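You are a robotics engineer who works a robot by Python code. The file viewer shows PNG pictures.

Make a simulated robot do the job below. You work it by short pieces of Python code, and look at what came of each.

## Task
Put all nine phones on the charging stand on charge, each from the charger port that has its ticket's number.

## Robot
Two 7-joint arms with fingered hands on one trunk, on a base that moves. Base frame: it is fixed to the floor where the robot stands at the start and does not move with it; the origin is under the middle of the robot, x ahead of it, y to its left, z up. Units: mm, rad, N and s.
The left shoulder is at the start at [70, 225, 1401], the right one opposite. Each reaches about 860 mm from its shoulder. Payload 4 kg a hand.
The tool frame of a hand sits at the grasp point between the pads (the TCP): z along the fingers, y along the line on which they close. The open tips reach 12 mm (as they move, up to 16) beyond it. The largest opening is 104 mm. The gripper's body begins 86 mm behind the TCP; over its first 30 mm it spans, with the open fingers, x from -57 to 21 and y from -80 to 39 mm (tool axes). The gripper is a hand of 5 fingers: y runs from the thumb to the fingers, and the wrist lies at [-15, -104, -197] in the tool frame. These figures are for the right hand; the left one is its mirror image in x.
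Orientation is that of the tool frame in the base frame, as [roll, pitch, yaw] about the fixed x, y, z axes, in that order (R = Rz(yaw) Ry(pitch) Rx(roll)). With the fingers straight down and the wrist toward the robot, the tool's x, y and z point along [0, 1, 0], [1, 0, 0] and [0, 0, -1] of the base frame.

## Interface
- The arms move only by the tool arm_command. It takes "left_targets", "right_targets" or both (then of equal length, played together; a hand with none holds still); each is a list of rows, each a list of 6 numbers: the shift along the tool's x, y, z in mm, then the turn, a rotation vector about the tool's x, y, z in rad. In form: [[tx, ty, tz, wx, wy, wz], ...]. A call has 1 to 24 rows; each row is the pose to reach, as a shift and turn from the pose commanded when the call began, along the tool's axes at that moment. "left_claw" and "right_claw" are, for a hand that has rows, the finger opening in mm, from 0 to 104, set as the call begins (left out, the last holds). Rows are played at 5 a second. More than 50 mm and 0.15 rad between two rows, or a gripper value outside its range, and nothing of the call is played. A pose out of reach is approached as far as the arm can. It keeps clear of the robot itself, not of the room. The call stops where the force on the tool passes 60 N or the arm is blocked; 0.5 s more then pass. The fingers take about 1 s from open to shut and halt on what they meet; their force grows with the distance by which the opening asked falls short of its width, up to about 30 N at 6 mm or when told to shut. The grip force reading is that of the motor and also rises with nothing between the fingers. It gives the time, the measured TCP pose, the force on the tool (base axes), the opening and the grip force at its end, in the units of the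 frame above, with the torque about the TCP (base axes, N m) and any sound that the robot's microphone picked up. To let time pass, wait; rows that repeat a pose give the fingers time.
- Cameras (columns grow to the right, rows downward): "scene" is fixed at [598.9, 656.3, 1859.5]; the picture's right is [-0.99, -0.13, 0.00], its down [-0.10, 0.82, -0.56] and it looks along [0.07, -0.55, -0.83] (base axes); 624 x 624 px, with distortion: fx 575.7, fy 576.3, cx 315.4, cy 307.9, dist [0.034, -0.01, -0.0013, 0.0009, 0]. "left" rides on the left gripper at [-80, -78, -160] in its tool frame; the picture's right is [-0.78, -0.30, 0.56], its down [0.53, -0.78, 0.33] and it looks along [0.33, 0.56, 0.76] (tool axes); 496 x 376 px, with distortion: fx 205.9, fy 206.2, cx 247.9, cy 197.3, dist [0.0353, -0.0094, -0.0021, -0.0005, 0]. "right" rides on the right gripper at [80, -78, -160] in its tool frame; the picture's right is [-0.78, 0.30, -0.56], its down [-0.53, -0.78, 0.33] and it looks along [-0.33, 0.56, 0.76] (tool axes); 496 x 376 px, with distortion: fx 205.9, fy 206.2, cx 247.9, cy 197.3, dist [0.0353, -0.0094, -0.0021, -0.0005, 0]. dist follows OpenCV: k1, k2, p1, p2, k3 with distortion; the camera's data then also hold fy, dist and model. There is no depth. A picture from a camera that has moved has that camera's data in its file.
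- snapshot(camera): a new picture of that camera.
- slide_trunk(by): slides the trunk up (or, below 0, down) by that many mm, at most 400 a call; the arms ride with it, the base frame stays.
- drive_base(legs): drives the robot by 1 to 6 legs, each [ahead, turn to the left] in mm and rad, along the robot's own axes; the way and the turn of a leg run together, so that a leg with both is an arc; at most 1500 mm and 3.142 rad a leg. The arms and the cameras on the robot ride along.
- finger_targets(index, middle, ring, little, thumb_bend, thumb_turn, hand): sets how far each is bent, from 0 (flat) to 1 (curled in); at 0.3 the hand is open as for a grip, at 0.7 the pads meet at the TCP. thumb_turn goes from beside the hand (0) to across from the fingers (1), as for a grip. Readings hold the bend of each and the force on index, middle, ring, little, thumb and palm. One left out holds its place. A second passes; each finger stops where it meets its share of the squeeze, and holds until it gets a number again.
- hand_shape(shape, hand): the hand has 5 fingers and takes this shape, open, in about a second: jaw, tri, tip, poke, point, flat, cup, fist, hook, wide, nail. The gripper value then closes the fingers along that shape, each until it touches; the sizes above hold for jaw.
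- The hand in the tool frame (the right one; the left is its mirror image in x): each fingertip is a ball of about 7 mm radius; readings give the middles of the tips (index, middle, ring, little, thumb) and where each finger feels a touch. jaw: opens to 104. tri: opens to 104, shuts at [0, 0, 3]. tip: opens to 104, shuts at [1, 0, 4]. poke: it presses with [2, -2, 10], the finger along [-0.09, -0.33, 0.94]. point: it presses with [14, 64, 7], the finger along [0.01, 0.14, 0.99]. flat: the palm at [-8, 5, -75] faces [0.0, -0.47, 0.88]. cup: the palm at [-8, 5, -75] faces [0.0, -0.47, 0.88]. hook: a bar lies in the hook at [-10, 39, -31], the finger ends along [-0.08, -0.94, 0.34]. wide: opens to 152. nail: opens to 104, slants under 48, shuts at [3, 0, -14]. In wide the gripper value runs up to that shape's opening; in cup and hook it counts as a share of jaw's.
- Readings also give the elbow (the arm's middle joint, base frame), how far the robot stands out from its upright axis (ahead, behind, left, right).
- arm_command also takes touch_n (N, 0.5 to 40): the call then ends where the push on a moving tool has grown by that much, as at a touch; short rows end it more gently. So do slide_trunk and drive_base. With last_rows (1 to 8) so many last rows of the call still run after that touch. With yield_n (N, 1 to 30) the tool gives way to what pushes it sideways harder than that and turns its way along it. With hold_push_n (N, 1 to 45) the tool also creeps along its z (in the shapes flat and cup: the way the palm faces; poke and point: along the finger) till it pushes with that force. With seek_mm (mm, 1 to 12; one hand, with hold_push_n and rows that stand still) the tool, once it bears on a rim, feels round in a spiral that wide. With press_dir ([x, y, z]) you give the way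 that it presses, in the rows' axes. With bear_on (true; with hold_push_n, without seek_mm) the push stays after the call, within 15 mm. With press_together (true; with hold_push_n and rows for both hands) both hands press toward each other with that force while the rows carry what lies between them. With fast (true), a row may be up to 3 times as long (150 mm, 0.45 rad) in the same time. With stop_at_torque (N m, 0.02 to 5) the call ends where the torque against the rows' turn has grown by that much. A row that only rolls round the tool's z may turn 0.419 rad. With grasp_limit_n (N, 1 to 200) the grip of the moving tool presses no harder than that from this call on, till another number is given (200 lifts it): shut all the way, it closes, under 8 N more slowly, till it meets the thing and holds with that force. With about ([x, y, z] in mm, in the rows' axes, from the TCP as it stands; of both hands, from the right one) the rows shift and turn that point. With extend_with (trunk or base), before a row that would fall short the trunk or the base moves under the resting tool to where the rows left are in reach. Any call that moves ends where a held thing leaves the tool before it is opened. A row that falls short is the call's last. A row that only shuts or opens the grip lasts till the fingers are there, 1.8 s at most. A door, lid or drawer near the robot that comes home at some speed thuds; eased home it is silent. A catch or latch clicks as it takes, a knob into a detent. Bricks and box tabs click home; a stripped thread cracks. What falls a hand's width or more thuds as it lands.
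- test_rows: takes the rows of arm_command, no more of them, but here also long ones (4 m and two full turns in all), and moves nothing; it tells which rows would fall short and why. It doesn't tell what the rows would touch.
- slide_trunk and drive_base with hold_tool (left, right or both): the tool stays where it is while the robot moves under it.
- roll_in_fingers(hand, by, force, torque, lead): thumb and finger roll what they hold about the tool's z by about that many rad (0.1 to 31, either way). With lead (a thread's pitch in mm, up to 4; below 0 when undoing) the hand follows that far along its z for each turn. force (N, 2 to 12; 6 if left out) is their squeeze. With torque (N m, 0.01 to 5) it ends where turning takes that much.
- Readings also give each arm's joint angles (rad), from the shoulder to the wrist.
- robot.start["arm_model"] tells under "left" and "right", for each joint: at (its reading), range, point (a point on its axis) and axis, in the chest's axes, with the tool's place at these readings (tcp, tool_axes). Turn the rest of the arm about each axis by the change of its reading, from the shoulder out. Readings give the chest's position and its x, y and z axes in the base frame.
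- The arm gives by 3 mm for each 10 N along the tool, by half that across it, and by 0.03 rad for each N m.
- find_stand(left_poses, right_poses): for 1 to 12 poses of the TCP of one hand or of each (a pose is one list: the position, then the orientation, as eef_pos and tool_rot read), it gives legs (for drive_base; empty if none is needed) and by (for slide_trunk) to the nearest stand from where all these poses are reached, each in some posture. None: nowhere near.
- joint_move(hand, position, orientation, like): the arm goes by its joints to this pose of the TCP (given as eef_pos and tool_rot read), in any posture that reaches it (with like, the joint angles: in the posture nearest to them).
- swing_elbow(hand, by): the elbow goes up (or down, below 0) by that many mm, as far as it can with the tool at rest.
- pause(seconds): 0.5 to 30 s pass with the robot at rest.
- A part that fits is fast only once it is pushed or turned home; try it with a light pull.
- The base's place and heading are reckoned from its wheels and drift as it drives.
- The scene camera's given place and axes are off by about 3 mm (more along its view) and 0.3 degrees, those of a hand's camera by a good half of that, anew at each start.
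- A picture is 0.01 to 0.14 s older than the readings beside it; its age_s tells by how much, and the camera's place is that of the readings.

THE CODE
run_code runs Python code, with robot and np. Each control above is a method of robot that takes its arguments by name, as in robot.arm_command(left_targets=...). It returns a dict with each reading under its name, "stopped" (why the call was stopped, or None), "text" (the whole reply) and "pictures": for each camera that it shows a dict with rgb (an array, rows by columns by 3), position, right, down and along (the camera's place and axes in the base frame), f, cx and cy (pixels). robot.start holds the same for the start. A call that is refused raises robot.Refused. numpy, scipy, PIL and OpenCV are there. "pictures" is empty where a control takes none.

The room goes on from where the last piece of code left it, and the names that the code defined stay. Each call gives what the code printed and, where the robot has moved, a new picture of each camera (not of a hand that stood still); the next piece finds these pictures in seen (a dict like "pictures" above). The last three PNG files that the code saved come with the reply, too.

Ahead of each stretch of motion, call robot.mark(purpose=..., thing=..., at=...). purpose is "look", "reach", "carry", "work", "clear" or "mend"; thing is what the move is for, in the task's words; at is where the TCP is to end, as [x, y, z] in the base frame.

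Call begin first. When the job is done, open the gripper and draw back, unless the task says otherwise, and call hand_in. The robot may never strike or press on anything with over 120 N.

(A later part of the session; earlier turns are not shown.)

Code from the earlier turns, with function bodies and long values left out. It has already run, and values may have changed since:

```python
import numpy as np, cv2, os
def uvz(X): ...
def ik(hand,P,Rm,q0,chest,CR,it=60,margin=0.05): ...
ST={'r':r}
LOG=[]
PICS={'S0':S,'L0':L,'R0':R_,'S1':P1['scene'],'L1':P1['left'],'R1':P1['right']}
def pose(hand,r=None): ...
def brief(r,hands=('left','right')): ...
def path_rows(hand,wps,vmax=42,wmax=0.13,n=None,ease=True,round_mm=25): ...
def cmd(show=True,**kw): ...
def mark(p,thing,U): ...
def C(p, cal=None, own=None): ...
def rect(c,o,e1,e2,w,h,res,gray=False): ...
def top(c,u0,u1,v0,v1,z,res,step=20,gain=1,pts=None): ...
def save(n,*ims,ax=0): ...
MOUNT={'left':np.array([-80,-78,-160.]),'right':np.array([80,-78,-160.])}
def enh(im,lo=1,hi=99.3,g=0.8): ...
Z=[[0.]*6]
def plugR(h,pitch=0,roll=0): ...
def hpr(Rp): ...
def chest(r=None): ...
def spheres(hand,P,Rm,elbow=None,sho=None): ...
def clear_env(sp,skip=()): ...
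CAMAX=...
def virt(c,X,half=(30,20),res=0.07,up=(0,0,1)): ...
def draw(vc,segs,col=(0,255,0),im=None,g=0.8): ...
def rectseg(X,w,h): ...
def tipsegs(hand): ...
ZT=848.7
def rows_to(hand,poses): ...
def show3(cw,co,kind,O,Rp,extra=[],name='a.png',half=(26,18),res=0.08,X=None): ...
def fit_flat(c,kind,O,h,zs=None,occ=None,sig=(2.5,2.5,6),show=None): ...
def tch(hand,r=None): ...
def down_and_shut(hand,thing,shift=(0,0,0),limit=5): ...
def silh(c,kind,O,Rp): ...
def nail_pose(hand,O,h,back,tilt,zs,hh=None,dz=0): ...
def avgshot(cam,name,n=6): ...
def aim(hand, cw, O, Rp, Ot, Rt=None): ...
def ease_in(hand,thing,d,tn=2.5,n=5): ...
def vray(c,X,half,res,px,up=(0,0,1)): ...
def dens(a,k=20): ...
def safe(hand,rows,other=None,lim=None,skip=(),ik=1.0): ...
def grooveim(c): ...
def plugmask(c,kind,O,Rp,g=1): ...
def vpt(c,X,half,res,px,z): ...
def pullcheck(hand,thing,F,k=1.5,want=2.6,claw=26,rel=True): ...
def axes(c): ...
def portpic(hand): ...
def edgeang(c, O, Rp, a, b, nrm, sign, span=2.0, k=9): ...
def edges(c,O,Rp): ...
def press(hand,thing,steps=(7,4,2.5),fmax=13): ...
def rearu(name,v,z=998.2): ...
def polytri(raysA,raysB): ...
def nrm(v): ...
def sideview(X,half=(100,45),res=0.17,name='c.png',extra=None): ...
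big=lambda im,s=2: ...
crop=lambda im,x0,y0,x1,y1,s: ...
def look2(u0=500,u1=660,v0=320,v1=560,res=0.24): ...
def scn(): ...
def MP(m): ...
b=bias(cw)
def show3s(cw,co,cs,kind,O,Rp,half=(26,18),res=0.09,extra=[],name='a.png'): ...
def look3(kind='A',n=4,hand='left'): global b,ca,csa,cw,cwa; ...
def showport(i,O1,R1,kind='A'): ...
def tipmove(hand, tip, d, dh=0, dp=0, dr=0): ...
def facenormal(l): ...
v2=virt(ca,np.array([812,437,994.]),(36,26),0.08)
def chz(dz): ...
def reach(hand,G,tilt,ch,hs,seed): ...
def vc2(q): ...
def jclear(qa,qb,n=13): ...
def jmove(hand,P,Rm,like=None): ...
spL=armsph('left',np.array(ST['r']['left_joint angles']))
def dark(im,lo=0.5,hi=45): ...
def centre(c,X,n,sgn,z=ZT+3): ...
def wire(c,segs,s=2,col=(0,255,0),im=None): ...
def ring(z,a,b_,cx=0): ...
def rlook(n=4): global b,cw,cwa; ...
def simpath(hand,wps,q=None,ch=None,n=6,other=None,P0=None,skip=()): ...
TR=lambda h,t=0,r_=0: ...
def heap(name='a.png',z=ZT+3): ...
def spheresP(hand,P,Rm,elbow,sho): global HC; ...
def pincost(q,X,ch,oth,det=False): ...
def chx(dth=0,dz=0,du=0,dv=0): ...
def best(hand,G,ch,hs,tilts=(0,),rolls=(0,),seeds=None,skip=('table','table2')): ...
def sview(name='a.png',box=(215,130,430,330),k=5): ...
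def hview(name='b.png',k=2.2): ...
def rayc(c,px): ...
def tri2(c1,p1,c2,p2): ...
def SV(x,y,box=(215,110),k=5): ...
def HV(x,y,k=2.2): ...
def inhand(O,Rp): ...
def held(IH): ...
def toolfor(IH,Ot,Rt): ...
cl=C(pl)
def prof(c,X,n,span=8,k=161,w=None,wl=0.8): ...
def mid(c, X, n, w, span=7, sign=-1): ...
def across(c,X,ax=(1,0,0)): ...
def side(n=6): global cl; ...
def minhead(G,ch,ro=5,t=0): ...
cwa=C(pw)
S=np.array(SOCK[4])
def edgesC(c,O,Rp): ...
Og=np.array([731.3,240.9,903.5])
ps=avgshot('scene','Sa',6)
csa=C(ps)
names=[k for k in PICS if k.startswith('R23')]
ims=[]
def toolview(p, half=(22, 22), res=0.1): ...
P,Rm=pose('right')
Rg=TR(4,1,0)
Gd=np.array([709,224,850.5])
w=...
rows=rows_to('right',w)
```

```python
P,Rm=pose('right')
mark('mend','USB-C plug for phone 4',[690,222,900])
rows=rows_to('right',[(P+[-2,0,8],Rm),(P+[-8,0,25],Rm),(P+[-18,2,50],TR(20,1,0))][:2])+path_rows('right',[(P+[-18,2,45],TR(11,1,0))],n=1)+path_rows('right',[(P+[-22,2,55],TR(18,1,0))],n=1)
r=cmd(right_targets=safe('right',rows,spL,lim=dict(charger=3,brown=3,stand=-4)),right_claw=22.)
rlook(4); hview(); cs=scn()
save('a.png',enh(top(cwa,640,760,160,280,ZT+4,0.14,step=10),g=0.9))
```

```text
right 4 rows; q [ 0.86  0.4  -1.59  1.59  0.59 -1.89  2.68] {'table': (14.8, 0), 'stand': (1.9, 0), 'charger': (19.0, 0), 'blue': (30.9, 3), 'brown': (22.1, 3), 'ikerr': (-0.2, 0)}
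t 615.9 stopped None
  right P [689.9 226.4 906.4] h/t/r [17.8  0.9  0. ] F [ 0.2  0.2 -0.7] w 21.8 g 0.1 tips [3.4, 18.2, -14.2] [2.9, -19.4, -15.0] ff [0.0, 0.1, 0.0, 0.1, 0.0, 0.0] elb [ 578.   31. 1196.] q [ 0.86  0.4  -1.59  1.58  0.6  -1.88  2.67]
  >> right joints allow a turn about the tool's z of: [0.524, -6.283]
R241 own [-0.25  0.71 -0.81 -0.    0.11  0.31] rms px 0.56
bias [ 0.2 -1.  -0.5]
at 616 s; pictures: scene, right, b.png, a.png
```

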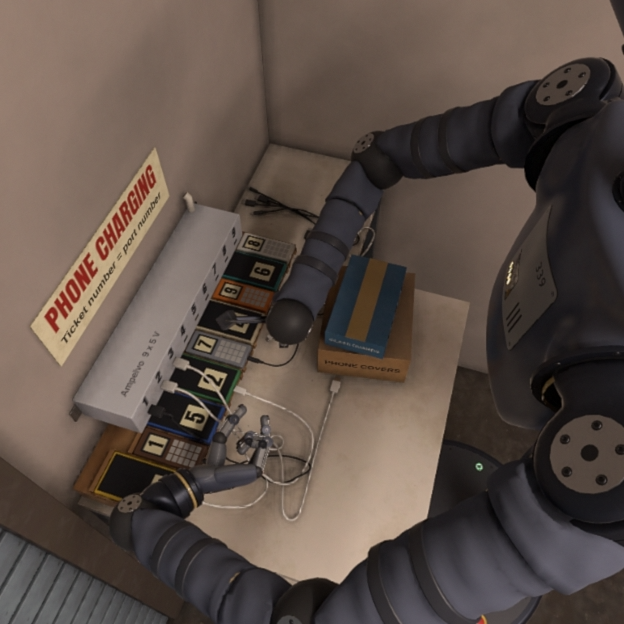

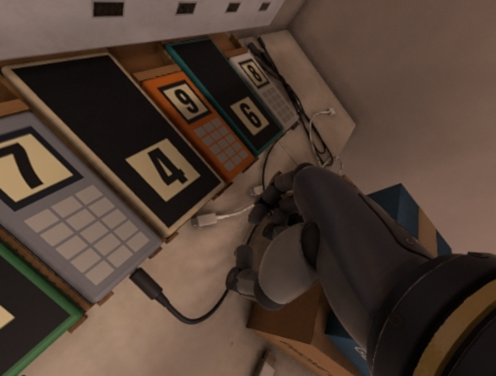

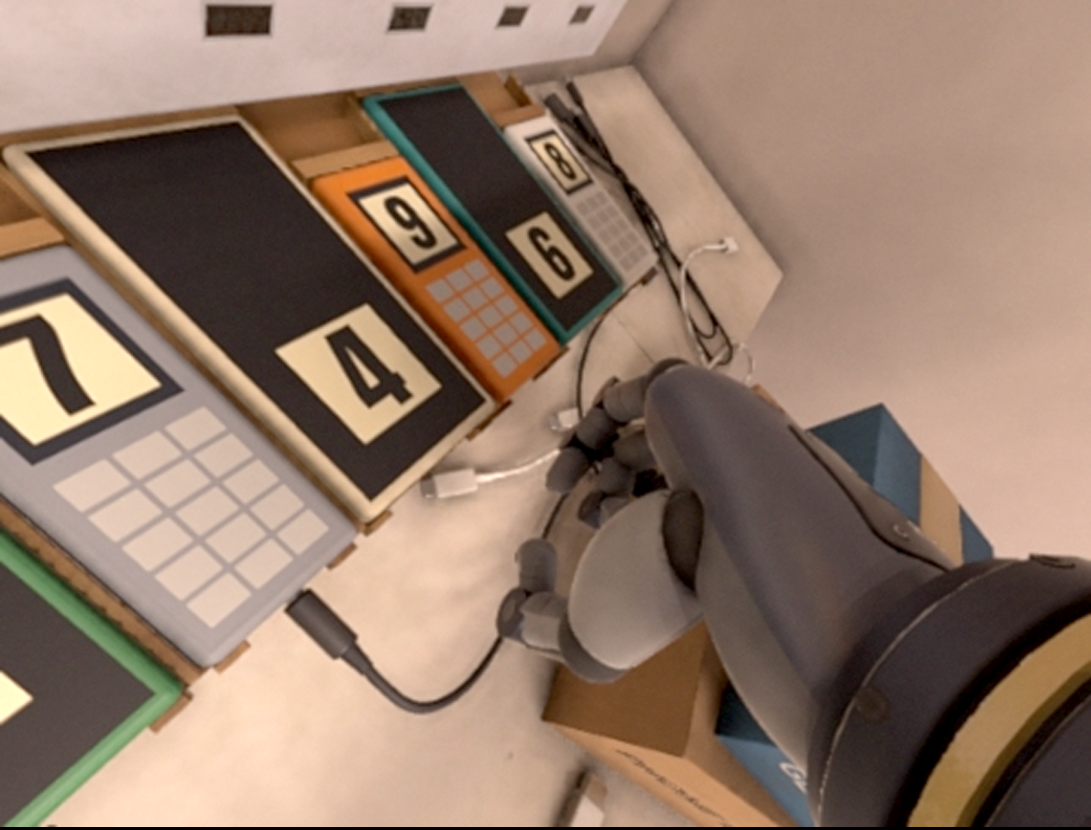

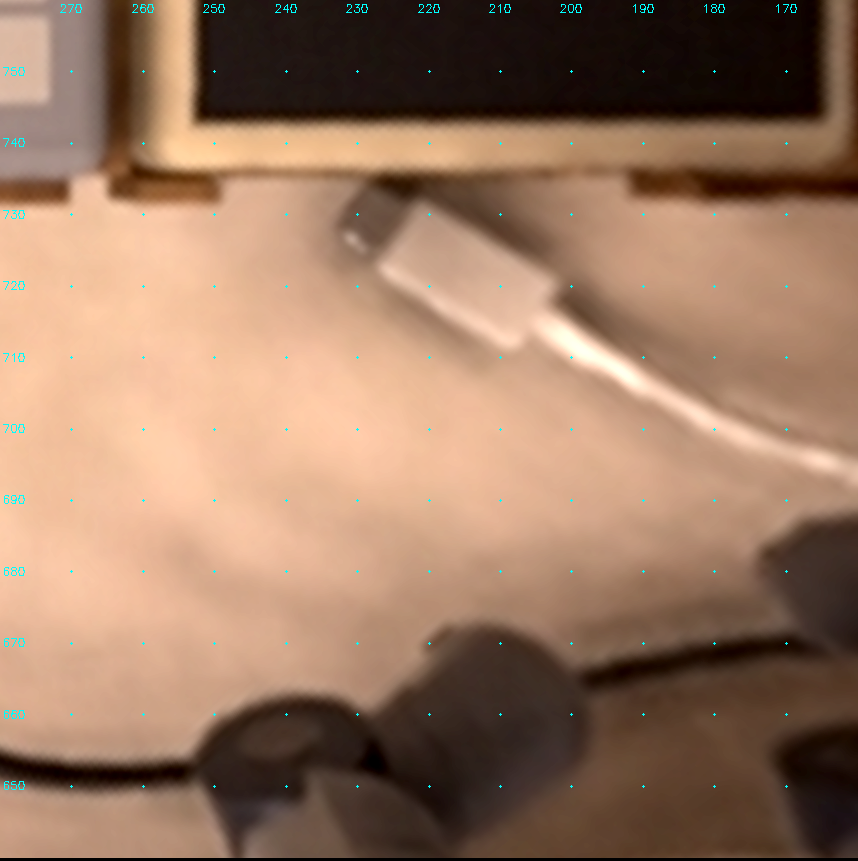

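```python
O,Rp=fit_flat(cwa,'C',np.array([727,224,852.]),60); print(O,hpr(Rp))
for h in (15,30,45,60):
    print('heading',h)
    for u in range(715,660,-10):
        row=[]
        for v in range(260,165,-15):
            P,Rg=nail_pose('right',np.array([u,v,852.]),h,0,1,ZT)
            d=clear_env(spheres('right',P,Rg),skip=('table','table2','cordsA','cordsB','cordsC')); k=min(d,key=d.get); row.append('%4d%s'%(d[k],k[:2]))
        print(u,''.join(row))
    print('  v',''.join('%4d  '%v for v in range(260,165,-15)))
save('a.png',enh(top(cwa,600,780,-260,60,ZT+4,0.32,step=20),g=0.9))
```

```text
fit [727.09 223.16 851.85  57.78  -0.01   0.01] sd [0.06 0.07 0.02 0.22 0.05 0.05] rms 5.5
[727.09 223.16 851.85] [57.78 -0.    0.  ]
heading 15
715  -11st -11st -11st -11st -11st -11st -11st
705   -1st  -1st  -1st  -1st  -1st  -1st  -1st
695    8st   8st   8st   8st   8st   8st   7br
685   13br  10br   7br   5br   2br   0br  -2br
675    3br   0br  -1br  -4br  -7br  -9br -12br
665   -6br  -9br -11br -14br -17br -19br -22br
  v  260   245   230   215   200   185   170  
heading 30
715  -16st -16st -16st -16st -16st -16st -16st
705   -6st  -6st  -6st  -6st  -6st  -6st  -6st
695    3st   3st   3st   3st   2bl   2bl   2bl
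685   11br   5br   2bl  -4bl  -6bl  -7bl  -7bl
675    2br  -1br  -6bl -13bl -16bl -16bl -16bl
665   -6br  -8br -15bl -20bl -25bl -25bl -25bl
  v  260   245   230   215   200   185   170  
heading 45
715  -25st -25st -25st -25st -25st -25st -25st
705  -15st -15st -15st -15st -15st -15st -15st
695   -5st  -5st  -5bl  -7bl  -7bl  -8bl  -8bl
685    1br  -4bl -13bl -17bl -17bl -17bl -17bl
675   -3br -11bl -21bl -25bl -26bl -26bl -26bl
665   -7br -19bl -26bl -32bl -32bl -32bl -32bl
  v  260   245   230   215   200   185   170  
heading 60
715  -31st -31st -31st -31st -31st -31st -31st
705  -21st -21st -21st -21st -21st -21st -21st
695  -11st -11bl -14bl -14bl -14bl -14bl -14bl
685   -9bl -19bl -23bl -23bl -23bl -23bl -23bl
675  -13bl -25bl -30bl -30bl -30bl -30bl -31bl
665  -20bl -29bl -32bl -32bl -32bl -32bl -32bl
  v  260   245   230   215   200   185   170
at 616 s; pictures: a.png
```

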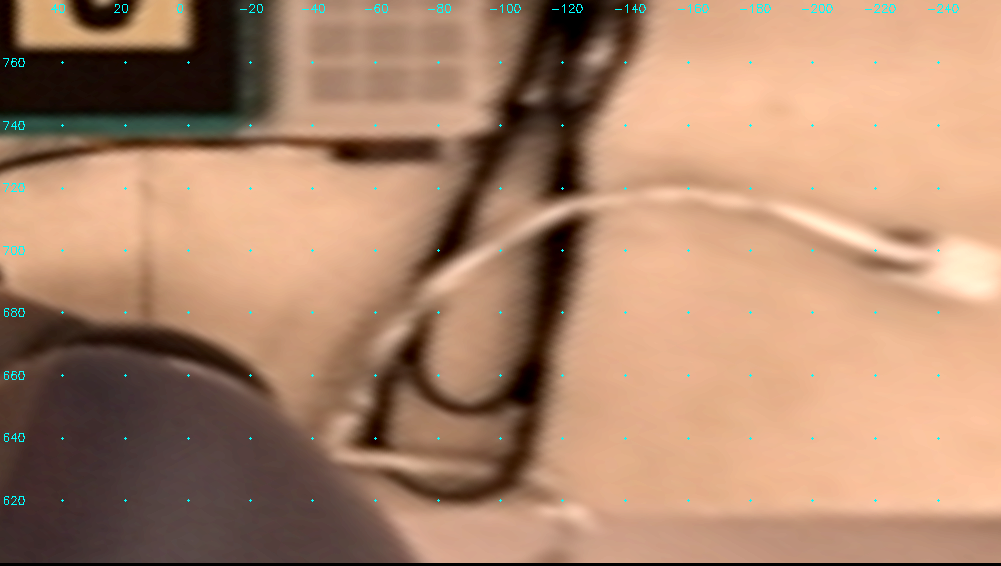

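```python
Rg=TR(18,4,0); Gp=np.array([699.3,177.5,ZT+1.5]); G=Gp-Rg@np.array([1.0,-1.3,-7.2])+[b[0],b[1],0]
mark('mend','white cable (cord)',G)
rows=path_rows('right',[(G+[-1,6,35],Rg),(G+[0,0,14],Rg),(G+[0,0,4],Rg)],vmax=22)
r=cmd(right_targets=safe('right',rows,spL,lim=dict(charger=3,brown=0,stand=-2,blue=2)),right_claw=28.)
pdn=down_and_shut('right','white cable'); print(uvz(ST['r']['right_wrist_torque']).round(3))
rlook(3)
P,Rm=pose('right'); t=np.array(ST['r']['right_fingertips'])[[0,4]]@Rm.T+P-b
save('a.png',enh(top(cwa,660,740,140,230,ZT+4,0.12,step=10,pts=t),g=0.9))
```

```text
right 6 rows; q [ 0.8   0.48 -1.65  1.5   0.49 -1.67  2.68] {'table': (3.4, 5), 'stand': (5.8, 5), 'blue': (11.7, 5), 'brown': (8.8, 5), 'ikerr': (-0.1, 5)}
t 617.5 stopped None
  right P [699.7 176.2 846.3] h/t/r [18.3  4.1 -0.1] F [-1.4 -0.9 -1.1] w 27.8 g 0.1 tips [2.0, 21.6, -13.4] [2.0, -22.7, -15.2] ff [0.0, 0.0, 0.0, 0.0, 0.0, 0.0] elb [ 560.    1. 1186.] q [ 0.79  0.48 -1.65  1.49  0.48 -1.67  2.68]
  >> right joints allow a turn about the tool's z of: [1.222, -6.283]
 down [700.3 176.4 842.8] Fz [-0.34, -0.35, 0.6] ff [1.8, 0.0, 0.1, 0.0, 0.1, 0.0] touch {0: [5.9, 17.8, -6.8]} z [np.float64(850.0)]
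[-0.06 -0.01  0.01]
R243 own [ 0.75 -0.69 -0.71  1.02 -2.23 -1.38] rms px 0.46
bias [ 0.3  0.5 -0.6]
at 619 s; pictures: scene, right, a.png
```

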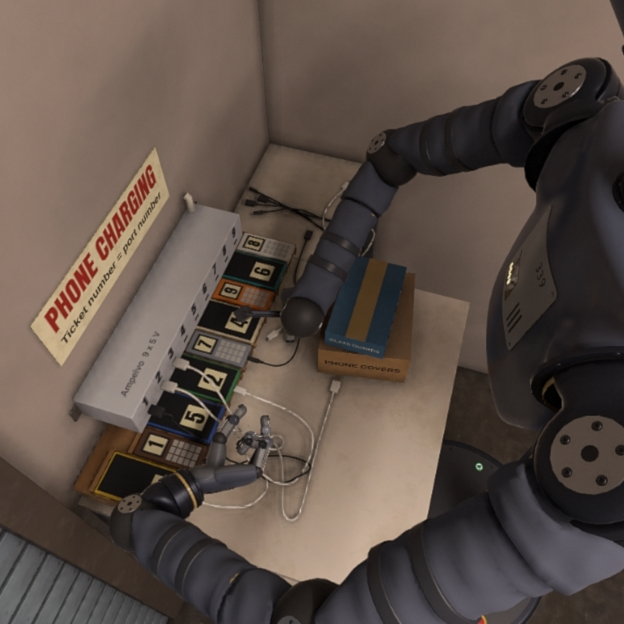

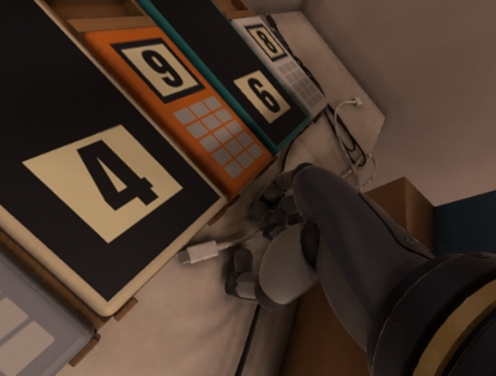

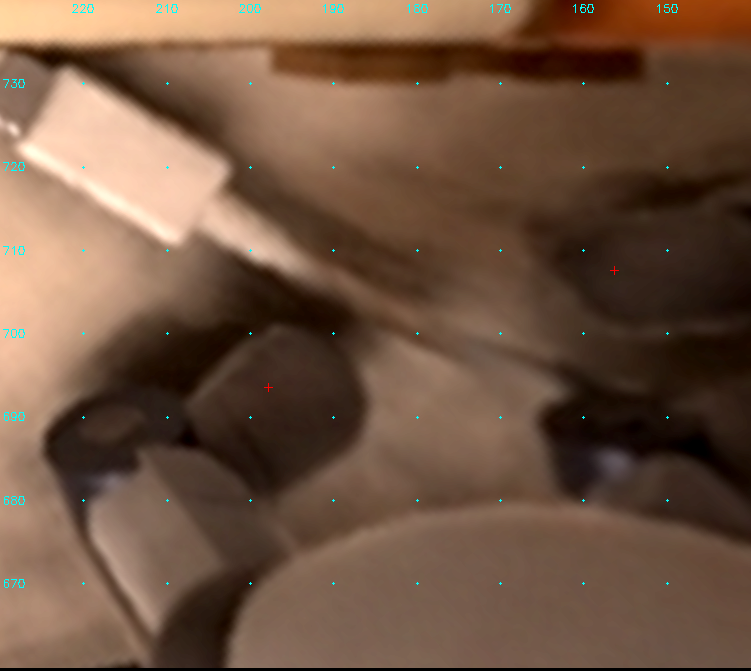

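```python
cs=scn(); rlook(); 
save('a.png',enh(top(cs,520,930,-335,330,ZT+3,0.5),g=0.9)); hview('b.png')
save('c.png',cv2.resize(cs['rgb'],None,fx=1.6,fy=1.6,interpolation=cv2.INTER_CUBIC))
brief(ST['r'])
```

```text
R245 own [ 0.75 -0.68 -0.69  1.15 -2.34 -1.46] rms px 0.46
bias [ 0.3  0.5 -0.5]
t 618.7 stopped None
  left P [ 660.6  451.1 1007.4] h/t/r [ 93.5 -96.8 -28.8] F [-0.6 -0.7  0.3] w 22.5 g 0.0 tips [0.2, 19.2, 3.8] [-0.2, -19.6, 2.8] ff [0.0, 0.0, 0.0, 0.0, 0.0, 0.0] elb [ 472.  712. 1190.] q [ 0.79  0.46 -1.18  0.89  2.28 -1.74  2.18]
  right P [700.3 176.4 842.8] h/t/r [18.3  4.2 -0.1] F [-0.1 -1.5  1.7] w 28.0 g 0.1 tips [2.2, 21.1, -14.4] [2.0, -22.7, -15.2] ff [1.8, 0.0, 0.1, 0.0, 0.1, 0.0] elb [ 561.    6. 1184.] q [ 0.79  0.47 -1.65  1.48  0.48 -1.66  2.68]
  >> right joints allow a turn about the tool's z of: [1.571, -6.283]
at 619 s; pictures: a.png, b.png, c.png
```

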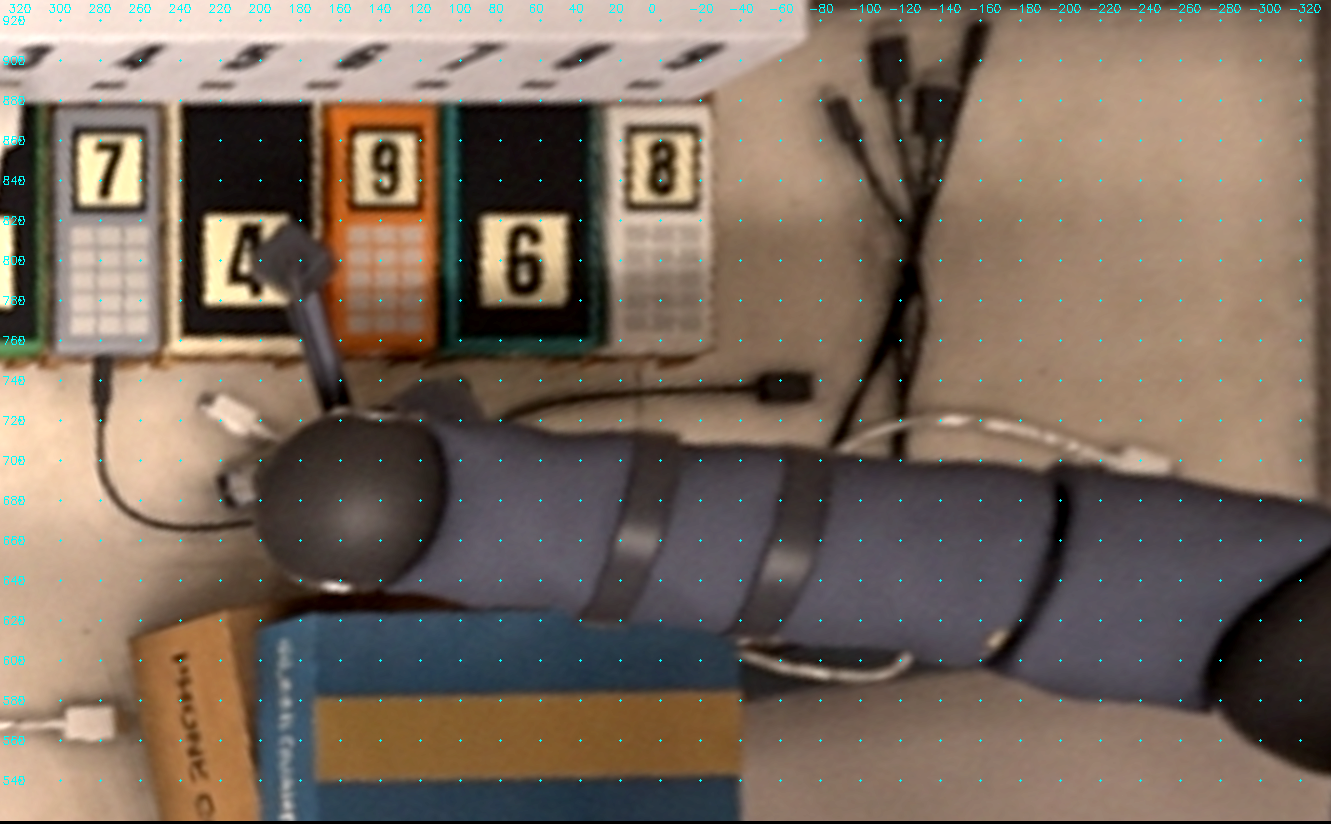

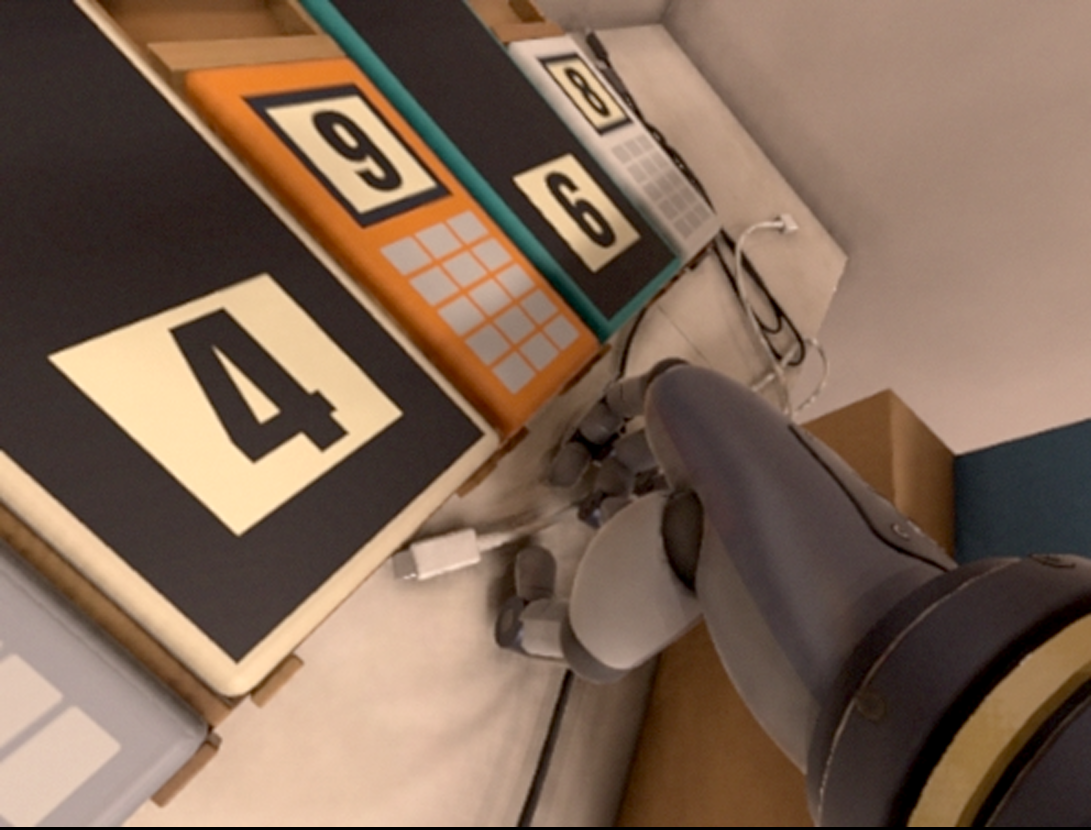

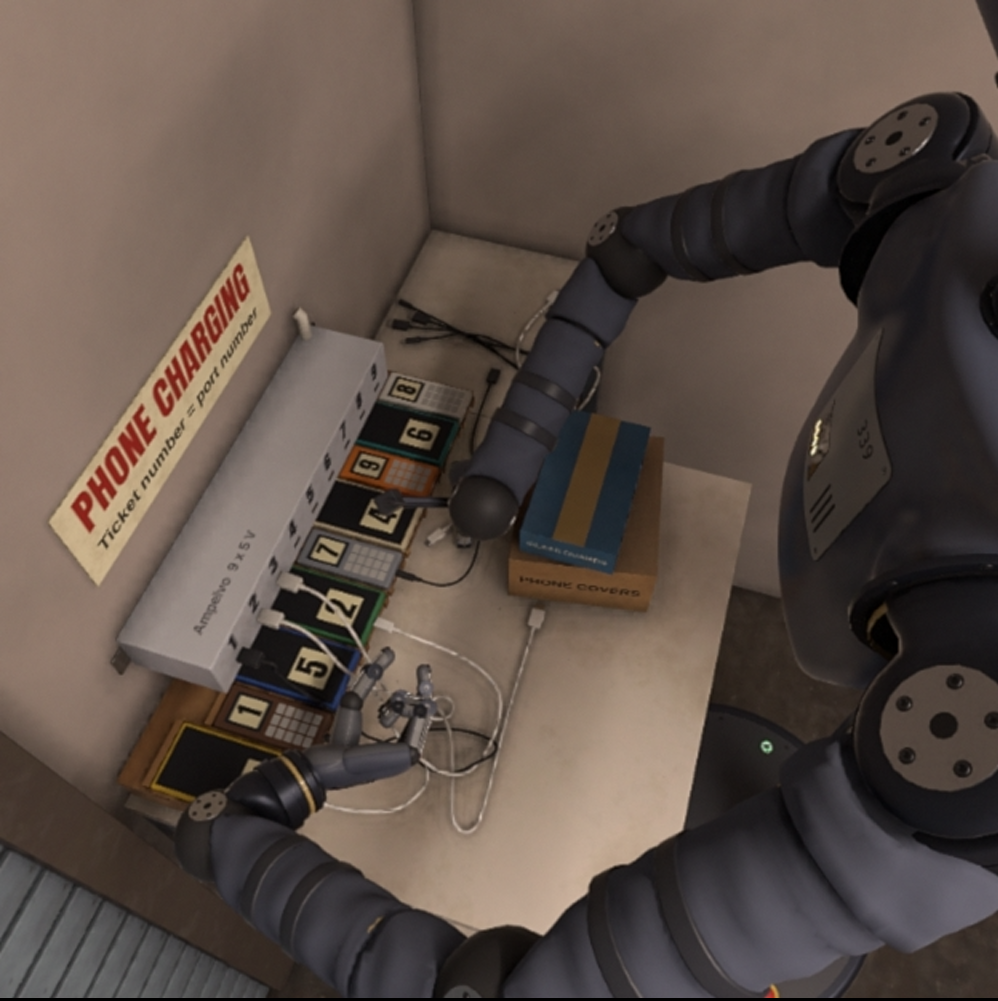

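```python
mark('mend','white cable for phone 4',pose('right')[0])
r=cmd(right_targets=Z*4,right_claw=0.,grasp_limit_n=14,hold_push_n=2.5,press_dir=pdn)
print(tch('right'))
cs=scn(); rlook(); hview('b.png')
P,Rm=pose('right')
v1=virt(cwa,P+[0,0,6],(50,36),0.1,up=(1,0,0)); save('a.png',draw(v1,tipsegs('right')))
```

```text
t 620.3 stopped None
  right P [700.2 176.4 842.6] h/t/r [18.3  4.2 -0.1] F [-0.1 -0.4  2.4] w 2.7 g 0.1 tips [4.5, 4.8, -14.3] [3.0, -11.1, -15.4] ff [1.9, 0.1, 0.1, 0.1, 1.6, 0.0] elb [ 561.    6. 1184.] q [ 0.79  0.47 -1.65  1.48  0.48 -1.66  2.68]
  >> right joints allow a turn about the tool's z of: [1.571, -6.283]
{0: [5.9, 6.8, -6.5], 4: [-0.9, -5.3, -6.9]}
R247 own [ 0.81 -0.69 -0.84  1.09 -2.26 -1.27] rms px 0.45
bias [ 0.4  0.3 -0.9]
at 621 s; pictures: scene, right, b.png, a.png
```

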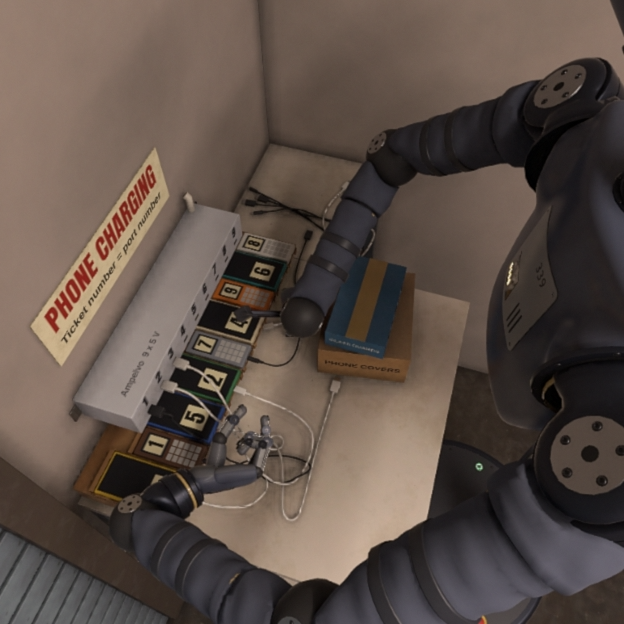

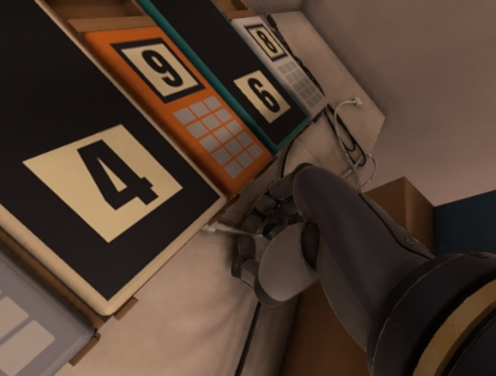

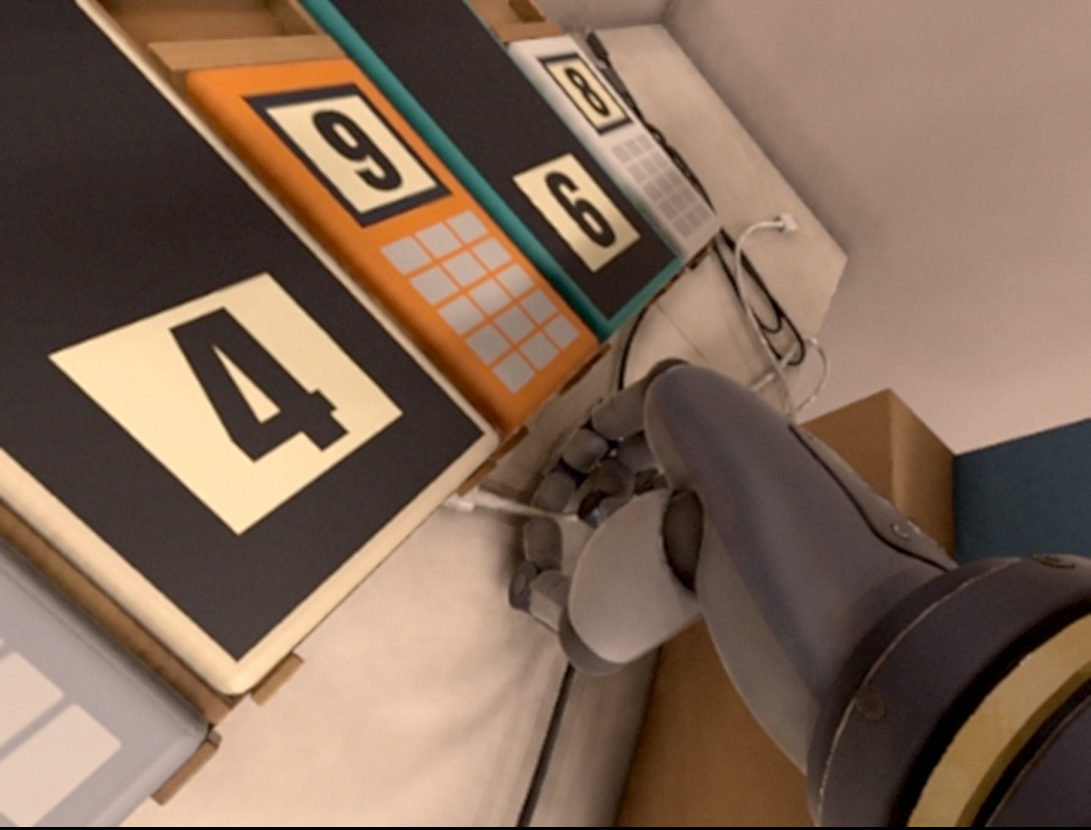

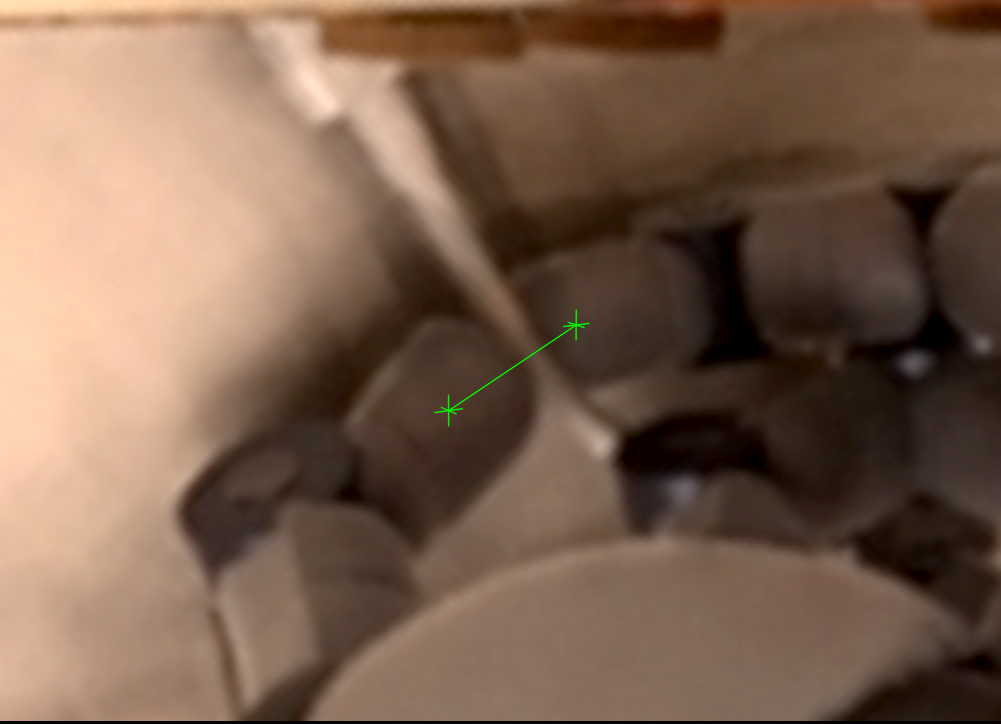

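```python
P,Rm=pose('right')
mark('mend','white cable for phone 4',(690,165,885))
rows=rows_to('right',[(P+[-3,-1,6],Rm),(P+[-7,-3,14],Rm),(P+[-10,-7,24],Rm),(P+[-11,-12,36],Rm),(P+[-11,-14,42],Rm)])
safe('right',rows,spL,lim=dict(brown=2,blue=2))
r=cmd(right_targets=rows)
cs=scn(); rlook(); hview('b.png')
P,Rm=pose('right')
v1=virt(cwa,P+[0,0,6],(50,36),0.1,up=(1,0,0)); save('a.png',draw(v1,tipsegs('right')))
side(); v2=virt(cl,P+[10,0,0],(60,45),0.15); save('c.png',draw(v2,[]))
```

```text
right 5 rows; q [ 0.82  0.57 -1.63  1.67  0.51 -1.76  2.7 ] {'table': (5.0, 0), 'stand': (8.3, 0), 'blue': (7.8, 2), 'brown': (0.5, 2), 'ikerr': (-0.1, 3)}
Traceback (most recent call last):
  File "code336", line 4, in <module>
    safe('right',rows,spL,lim=dict(brown=2,blue=2))
    ~~~~^^^^^^^^^^^^^^^^^^^^^^^^^^^^^^^^^^^^^^^^^^^
  File "code118", line 4, in safe
    if bad: raise Exception('unsafe '+str(bad))
            ^^^^^^^^^^^^^^^^^^^^^^^^^^^^^^^^^^^
Exception: unsafe {'brown': (0.5, 2)}
at 621 s; pictures: none, as the robot has not moved
```

```python
P,Rm=pose('right')
mark('mend','white cable for phone 4',(694,160,885))
rows=rows_to('right',[(P+[-2,-1,6],Rm),(P+[-4,-3,14],TR(17,4,0)),(P+[-5,-7,24],TR(14,3,0)),(P+[-6,-12,36],TR(11,2,0)),(P+[-6,-14,42],TR(10,2,0))])
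safe('right',rows,spL,lim=dict(brown=3,blue=3))
r=cmd(right_targets=rows)
cs=scn(); rlook(); hview('b.png')
P,Rm=pose('right')
v1=virt(cwa,P+[0,0,6],(50,36),0.1,up=(1,0,0)); save('a.png',draw(v1,tipsegs('right')))
side(); v2=virt(cl,P+[10,0,0],(60,45),0.15); save('c.png',draw(v2,[]))
```

```text
right 5 rows; q [ 0.82  0.53 -1.57  1.58  0.6  -1.81  2.73] {'table': (5.0, 0), 'stand': (7.3, 0), 'blue': (10.1, 0), 'brown': (5.0, 2), 'ikerr': (-0.2, 1)}
t 622.1 stopped None
  right P [694.1 162.1 884.4] h/t/r [9.6 2.  0. ] F [ 0.4  0.1 -0.3] w 0.0 g 14.3 tips [4.1, 4.4, -13.8] [3.7, -9.3, -15.8] ff [0.1, 0.0, 0.0, 0.1, 0.1, 0.1] elb [ 562.  -11. 1195.] q [ 0.81  0.53 -1.55  1.58  0.58 -1.81  2.72]
  >> right joints allow a turn about the tool's z of: [0.698, -6.283]
R249 own [ 0.06 -0.36 -0.17  0.04 -1.68 -0.62] rms px 0.65
bias [0.2 0.4 0.3]
at 622 s; pictures: scene, right, b.png, a.png, c.png
```

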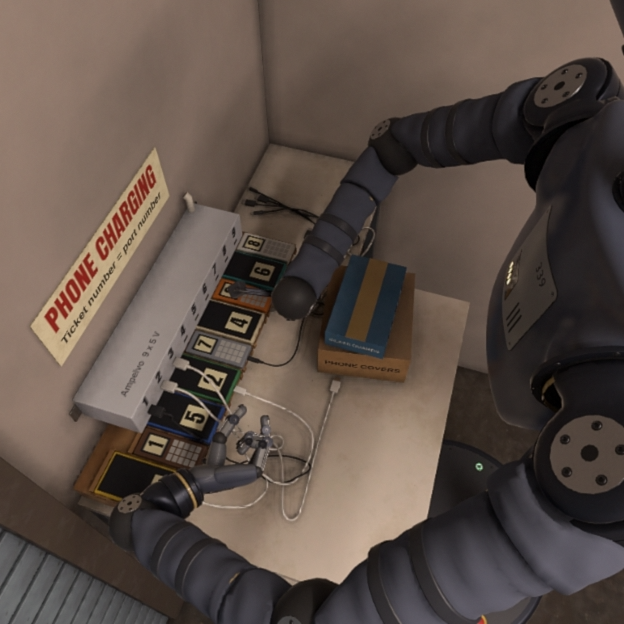

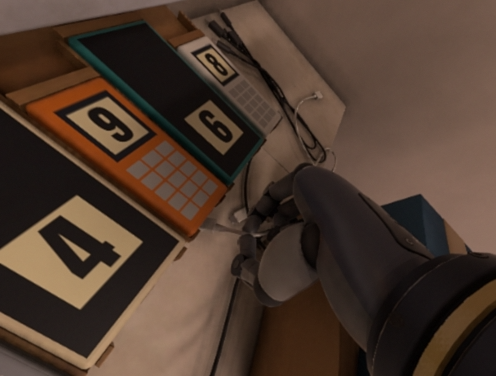

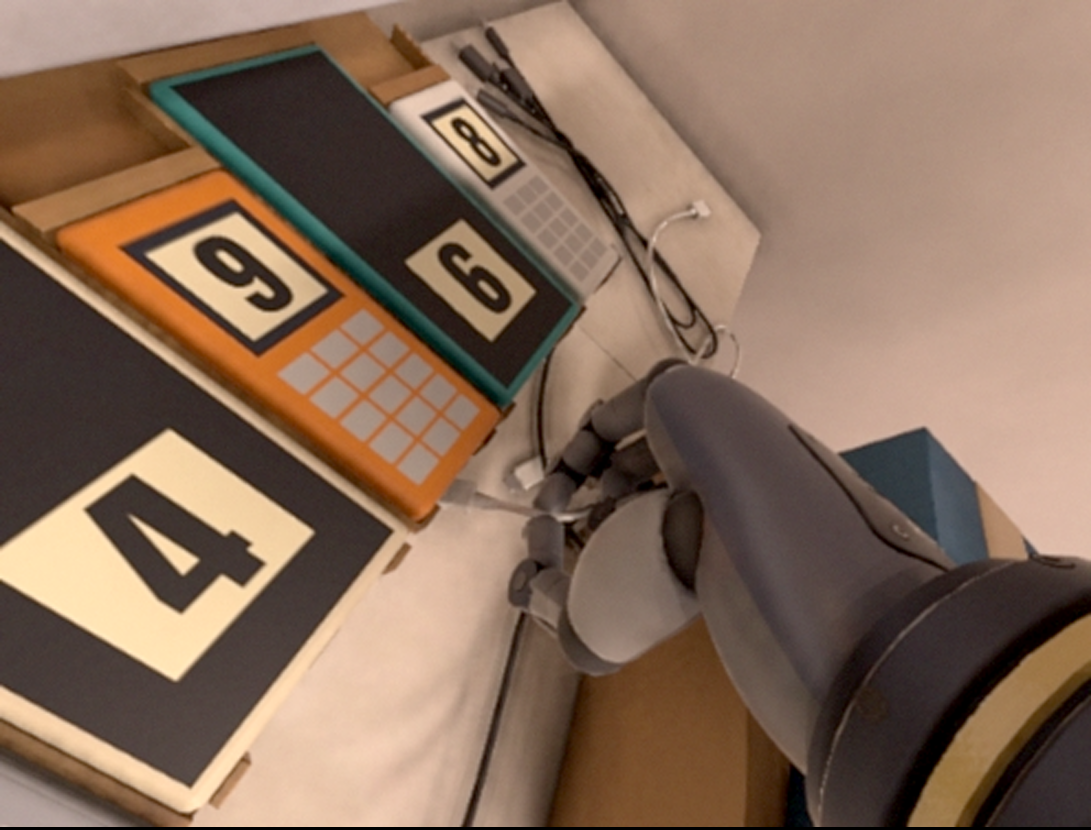

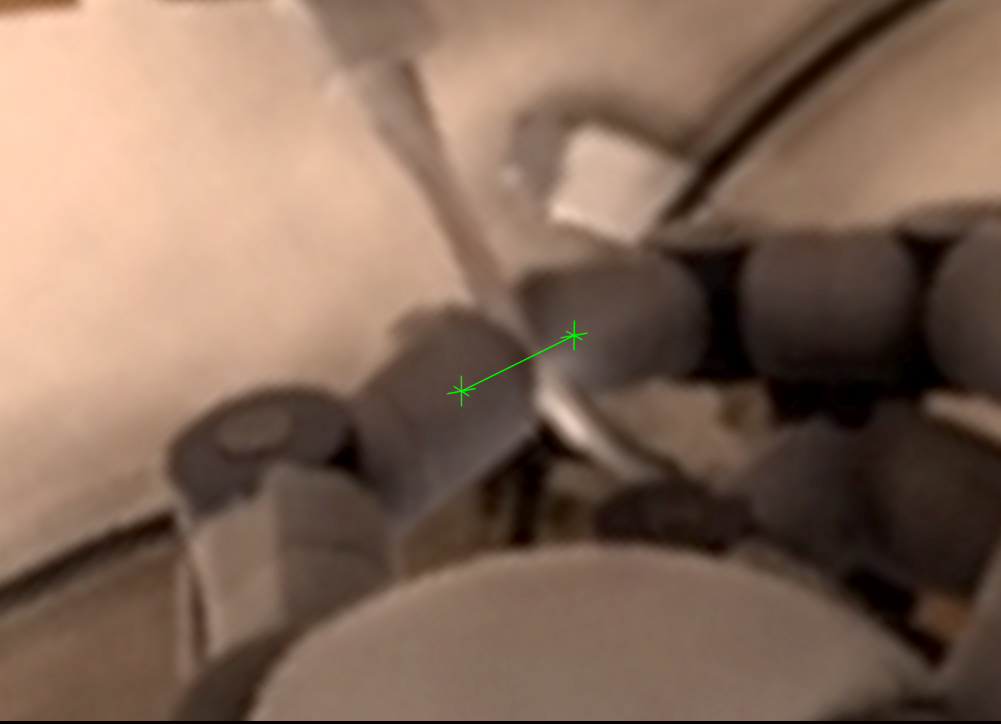

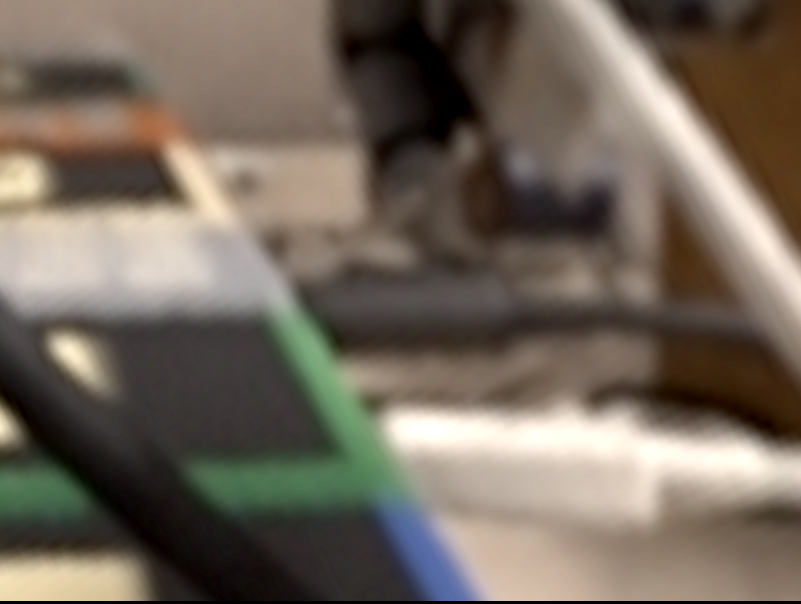

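```python
P,Rm=pose('right')
wps=[((693,156,900),TR(6,2,0)),((692,146,925),TR(0,2,2)),((690,128,955),TR(-10,2,4)),((684,80,1000),TR(-25,2,8)),((674,20,1030),TR(-42,2,10))]
rows=rows_to('right',[(np.array(w[0],float),w[1]) for w in wps[:1]])
rows=path_rows('right',wps,vmax=22,wmax=0.1)
safe('right',rows,spL,lim=dict(brown=3,blue=3))
mark('mend','white cable for phone 4',wps[-1][0])
r=cmd(right_targets=rows)
cs=scn(); rlook(); hview('b.png'); sview('a.png')
```

```text
right 12 rows; q [ 0.52  0.99 -0.74  1.86  1.01 -2.01  3.  ] {'stand': (23.9, 0), 'blue': (27.8, 1), 'brown': (8.9, 0), 'ikerr': (-35.1, 11)}
Traceback (most recent call last):
  File "code338", line 5, in <module>
    safe('right',rows,spL,lim=dict(brown=3,blue=3))
    ~~~~^^^^^^^^^^^^^^^^^^^^^^^^^^^^^^^^^^^^^^^^^^^
  File "code118", line 4, in safe
    if bad: raise Exception('unsafe '+str(bad))
            ^^^^^^^^^^^^^^^^^^^^^^^^^^^^^^^^^^^
Exception: unsafe {'ikerr': (-35.1, 11)}
at 622 s; pictures: none, as the robot has not moved
```

```python
ch=chest(); q0=np.array(ST['r']['right_joint angles'])
for G in [(692,146,925),(690,128,955),(684,80,990),(674,20,1010),(666,-50,1000),(660,-110,960),(660,-150,900),(660,-165,860)]:
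    line=[]
    for h in (10,0,-15,-30,-45,-60,-75,-90):
        ok=None
        for ro in (0,5,10,15,20,25,30):
            q,e=ik('right',np.array(G,float),TR(h,0,ro),q0,*ch,margin=0.03,it=100)
            if e<1: ok=ro; break
        line.append(f'{h}:{ok}')
    print(G,line)
```

```text
(692, 146, 925) ['10:0', '0:0', '-15:5', '-30:15', '-45:25', '-60:None', '-75:25', '-90:30']
(690, 128, 955) ['10:0', '0:0', '-15:5', '-30:20', '-45:30', '-60:None', '-75:None', '-90:None']
(684, 80, 990) ['10:0', '0:0', '-15:5', '-30:20', '-45:30', '-60:None', '-75:None', '-90:None']
(674, 20, 1010) ['10:0', '0:0', '-15:0', '-30:15', '-45:30', '-60:None', '-75:None', '-90:None']
(666, -50, 1000) ['10:0', '0:0', '-15:0', '-30:0', '-45:15', '-60:30', '-75:None', '-90:None']
(660, -110, 960) ['10:0', '0:0', '-15:0', '-30:0', '-45:0', '-60:10', '-75:25', '-90:None']
(660, -150, 900) ['10:0', '0:0', '-15:0', '-30:0', '-45:0', '-60:0', '-75:0', '-90:15']
(660, -165, 860) ['10:0', '0:0', '-15:0', '-30:0', '-45:0', '-60:0', '-75:0', '-90:0']
at 622 s; pictures: none, as the robot has not moved
```

```python
wps=[((693,156,900),TR(6,2,0)),((692,146,925),TR(2,2,1)),((690,128,955),TR(-3,1,3)),((684,80,990),TR(-10,0,6)),((674,20,1010),TR(-20,0,11)),((666,-50,1000),TR(-36,0,12)),((660,-105,960),TR(-55,0,10))]
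rows=path_rows('right',wps,vmax=24,wmax=0.1)
safe('right',rows,spL,lim=dict(brown=3,blue=3))
mark('mend','white cable for phone 4',wps[-1][0])
r=cmd(right_targets=rows)
cs=scn(); rlook(); hview('b.png'); sview('a.png',box=(215,110,430,330))
```

```text
right 17 rows; q [ 0.31  1.11 -0.64  1.64  1.04 -1.8   3.  ] {'stand': (24.6, 0), 'blue': (28.1, 1), 'brown': (8.9, 0), 'ikerr': (-0.2, 13)}
t 625.9 stopped None
  right P [ 661.3 -105.4  957.9] h/t/r [-54.7  -0.2   9.9] F [-0.4  0.3 -0.7] w 0.0 g 13.9 tips [4.1, 4.4, -13.8] [3.7, -9.3, -15.8] ff [0.0, 0.1, 0.0, 0.0, 0.0, 0.1] elb [ 440. -177. 1265.] q [ 0.39  1.14 -0.75  1.63  1.08 -1.76  3.01]
  >> right joints allow a turn about the tool's z of: [0.175, -2.618]
bias [ 1.3 -0.1  0. ]
at 626 s; pictures: scene, right, b.png, a.png
```

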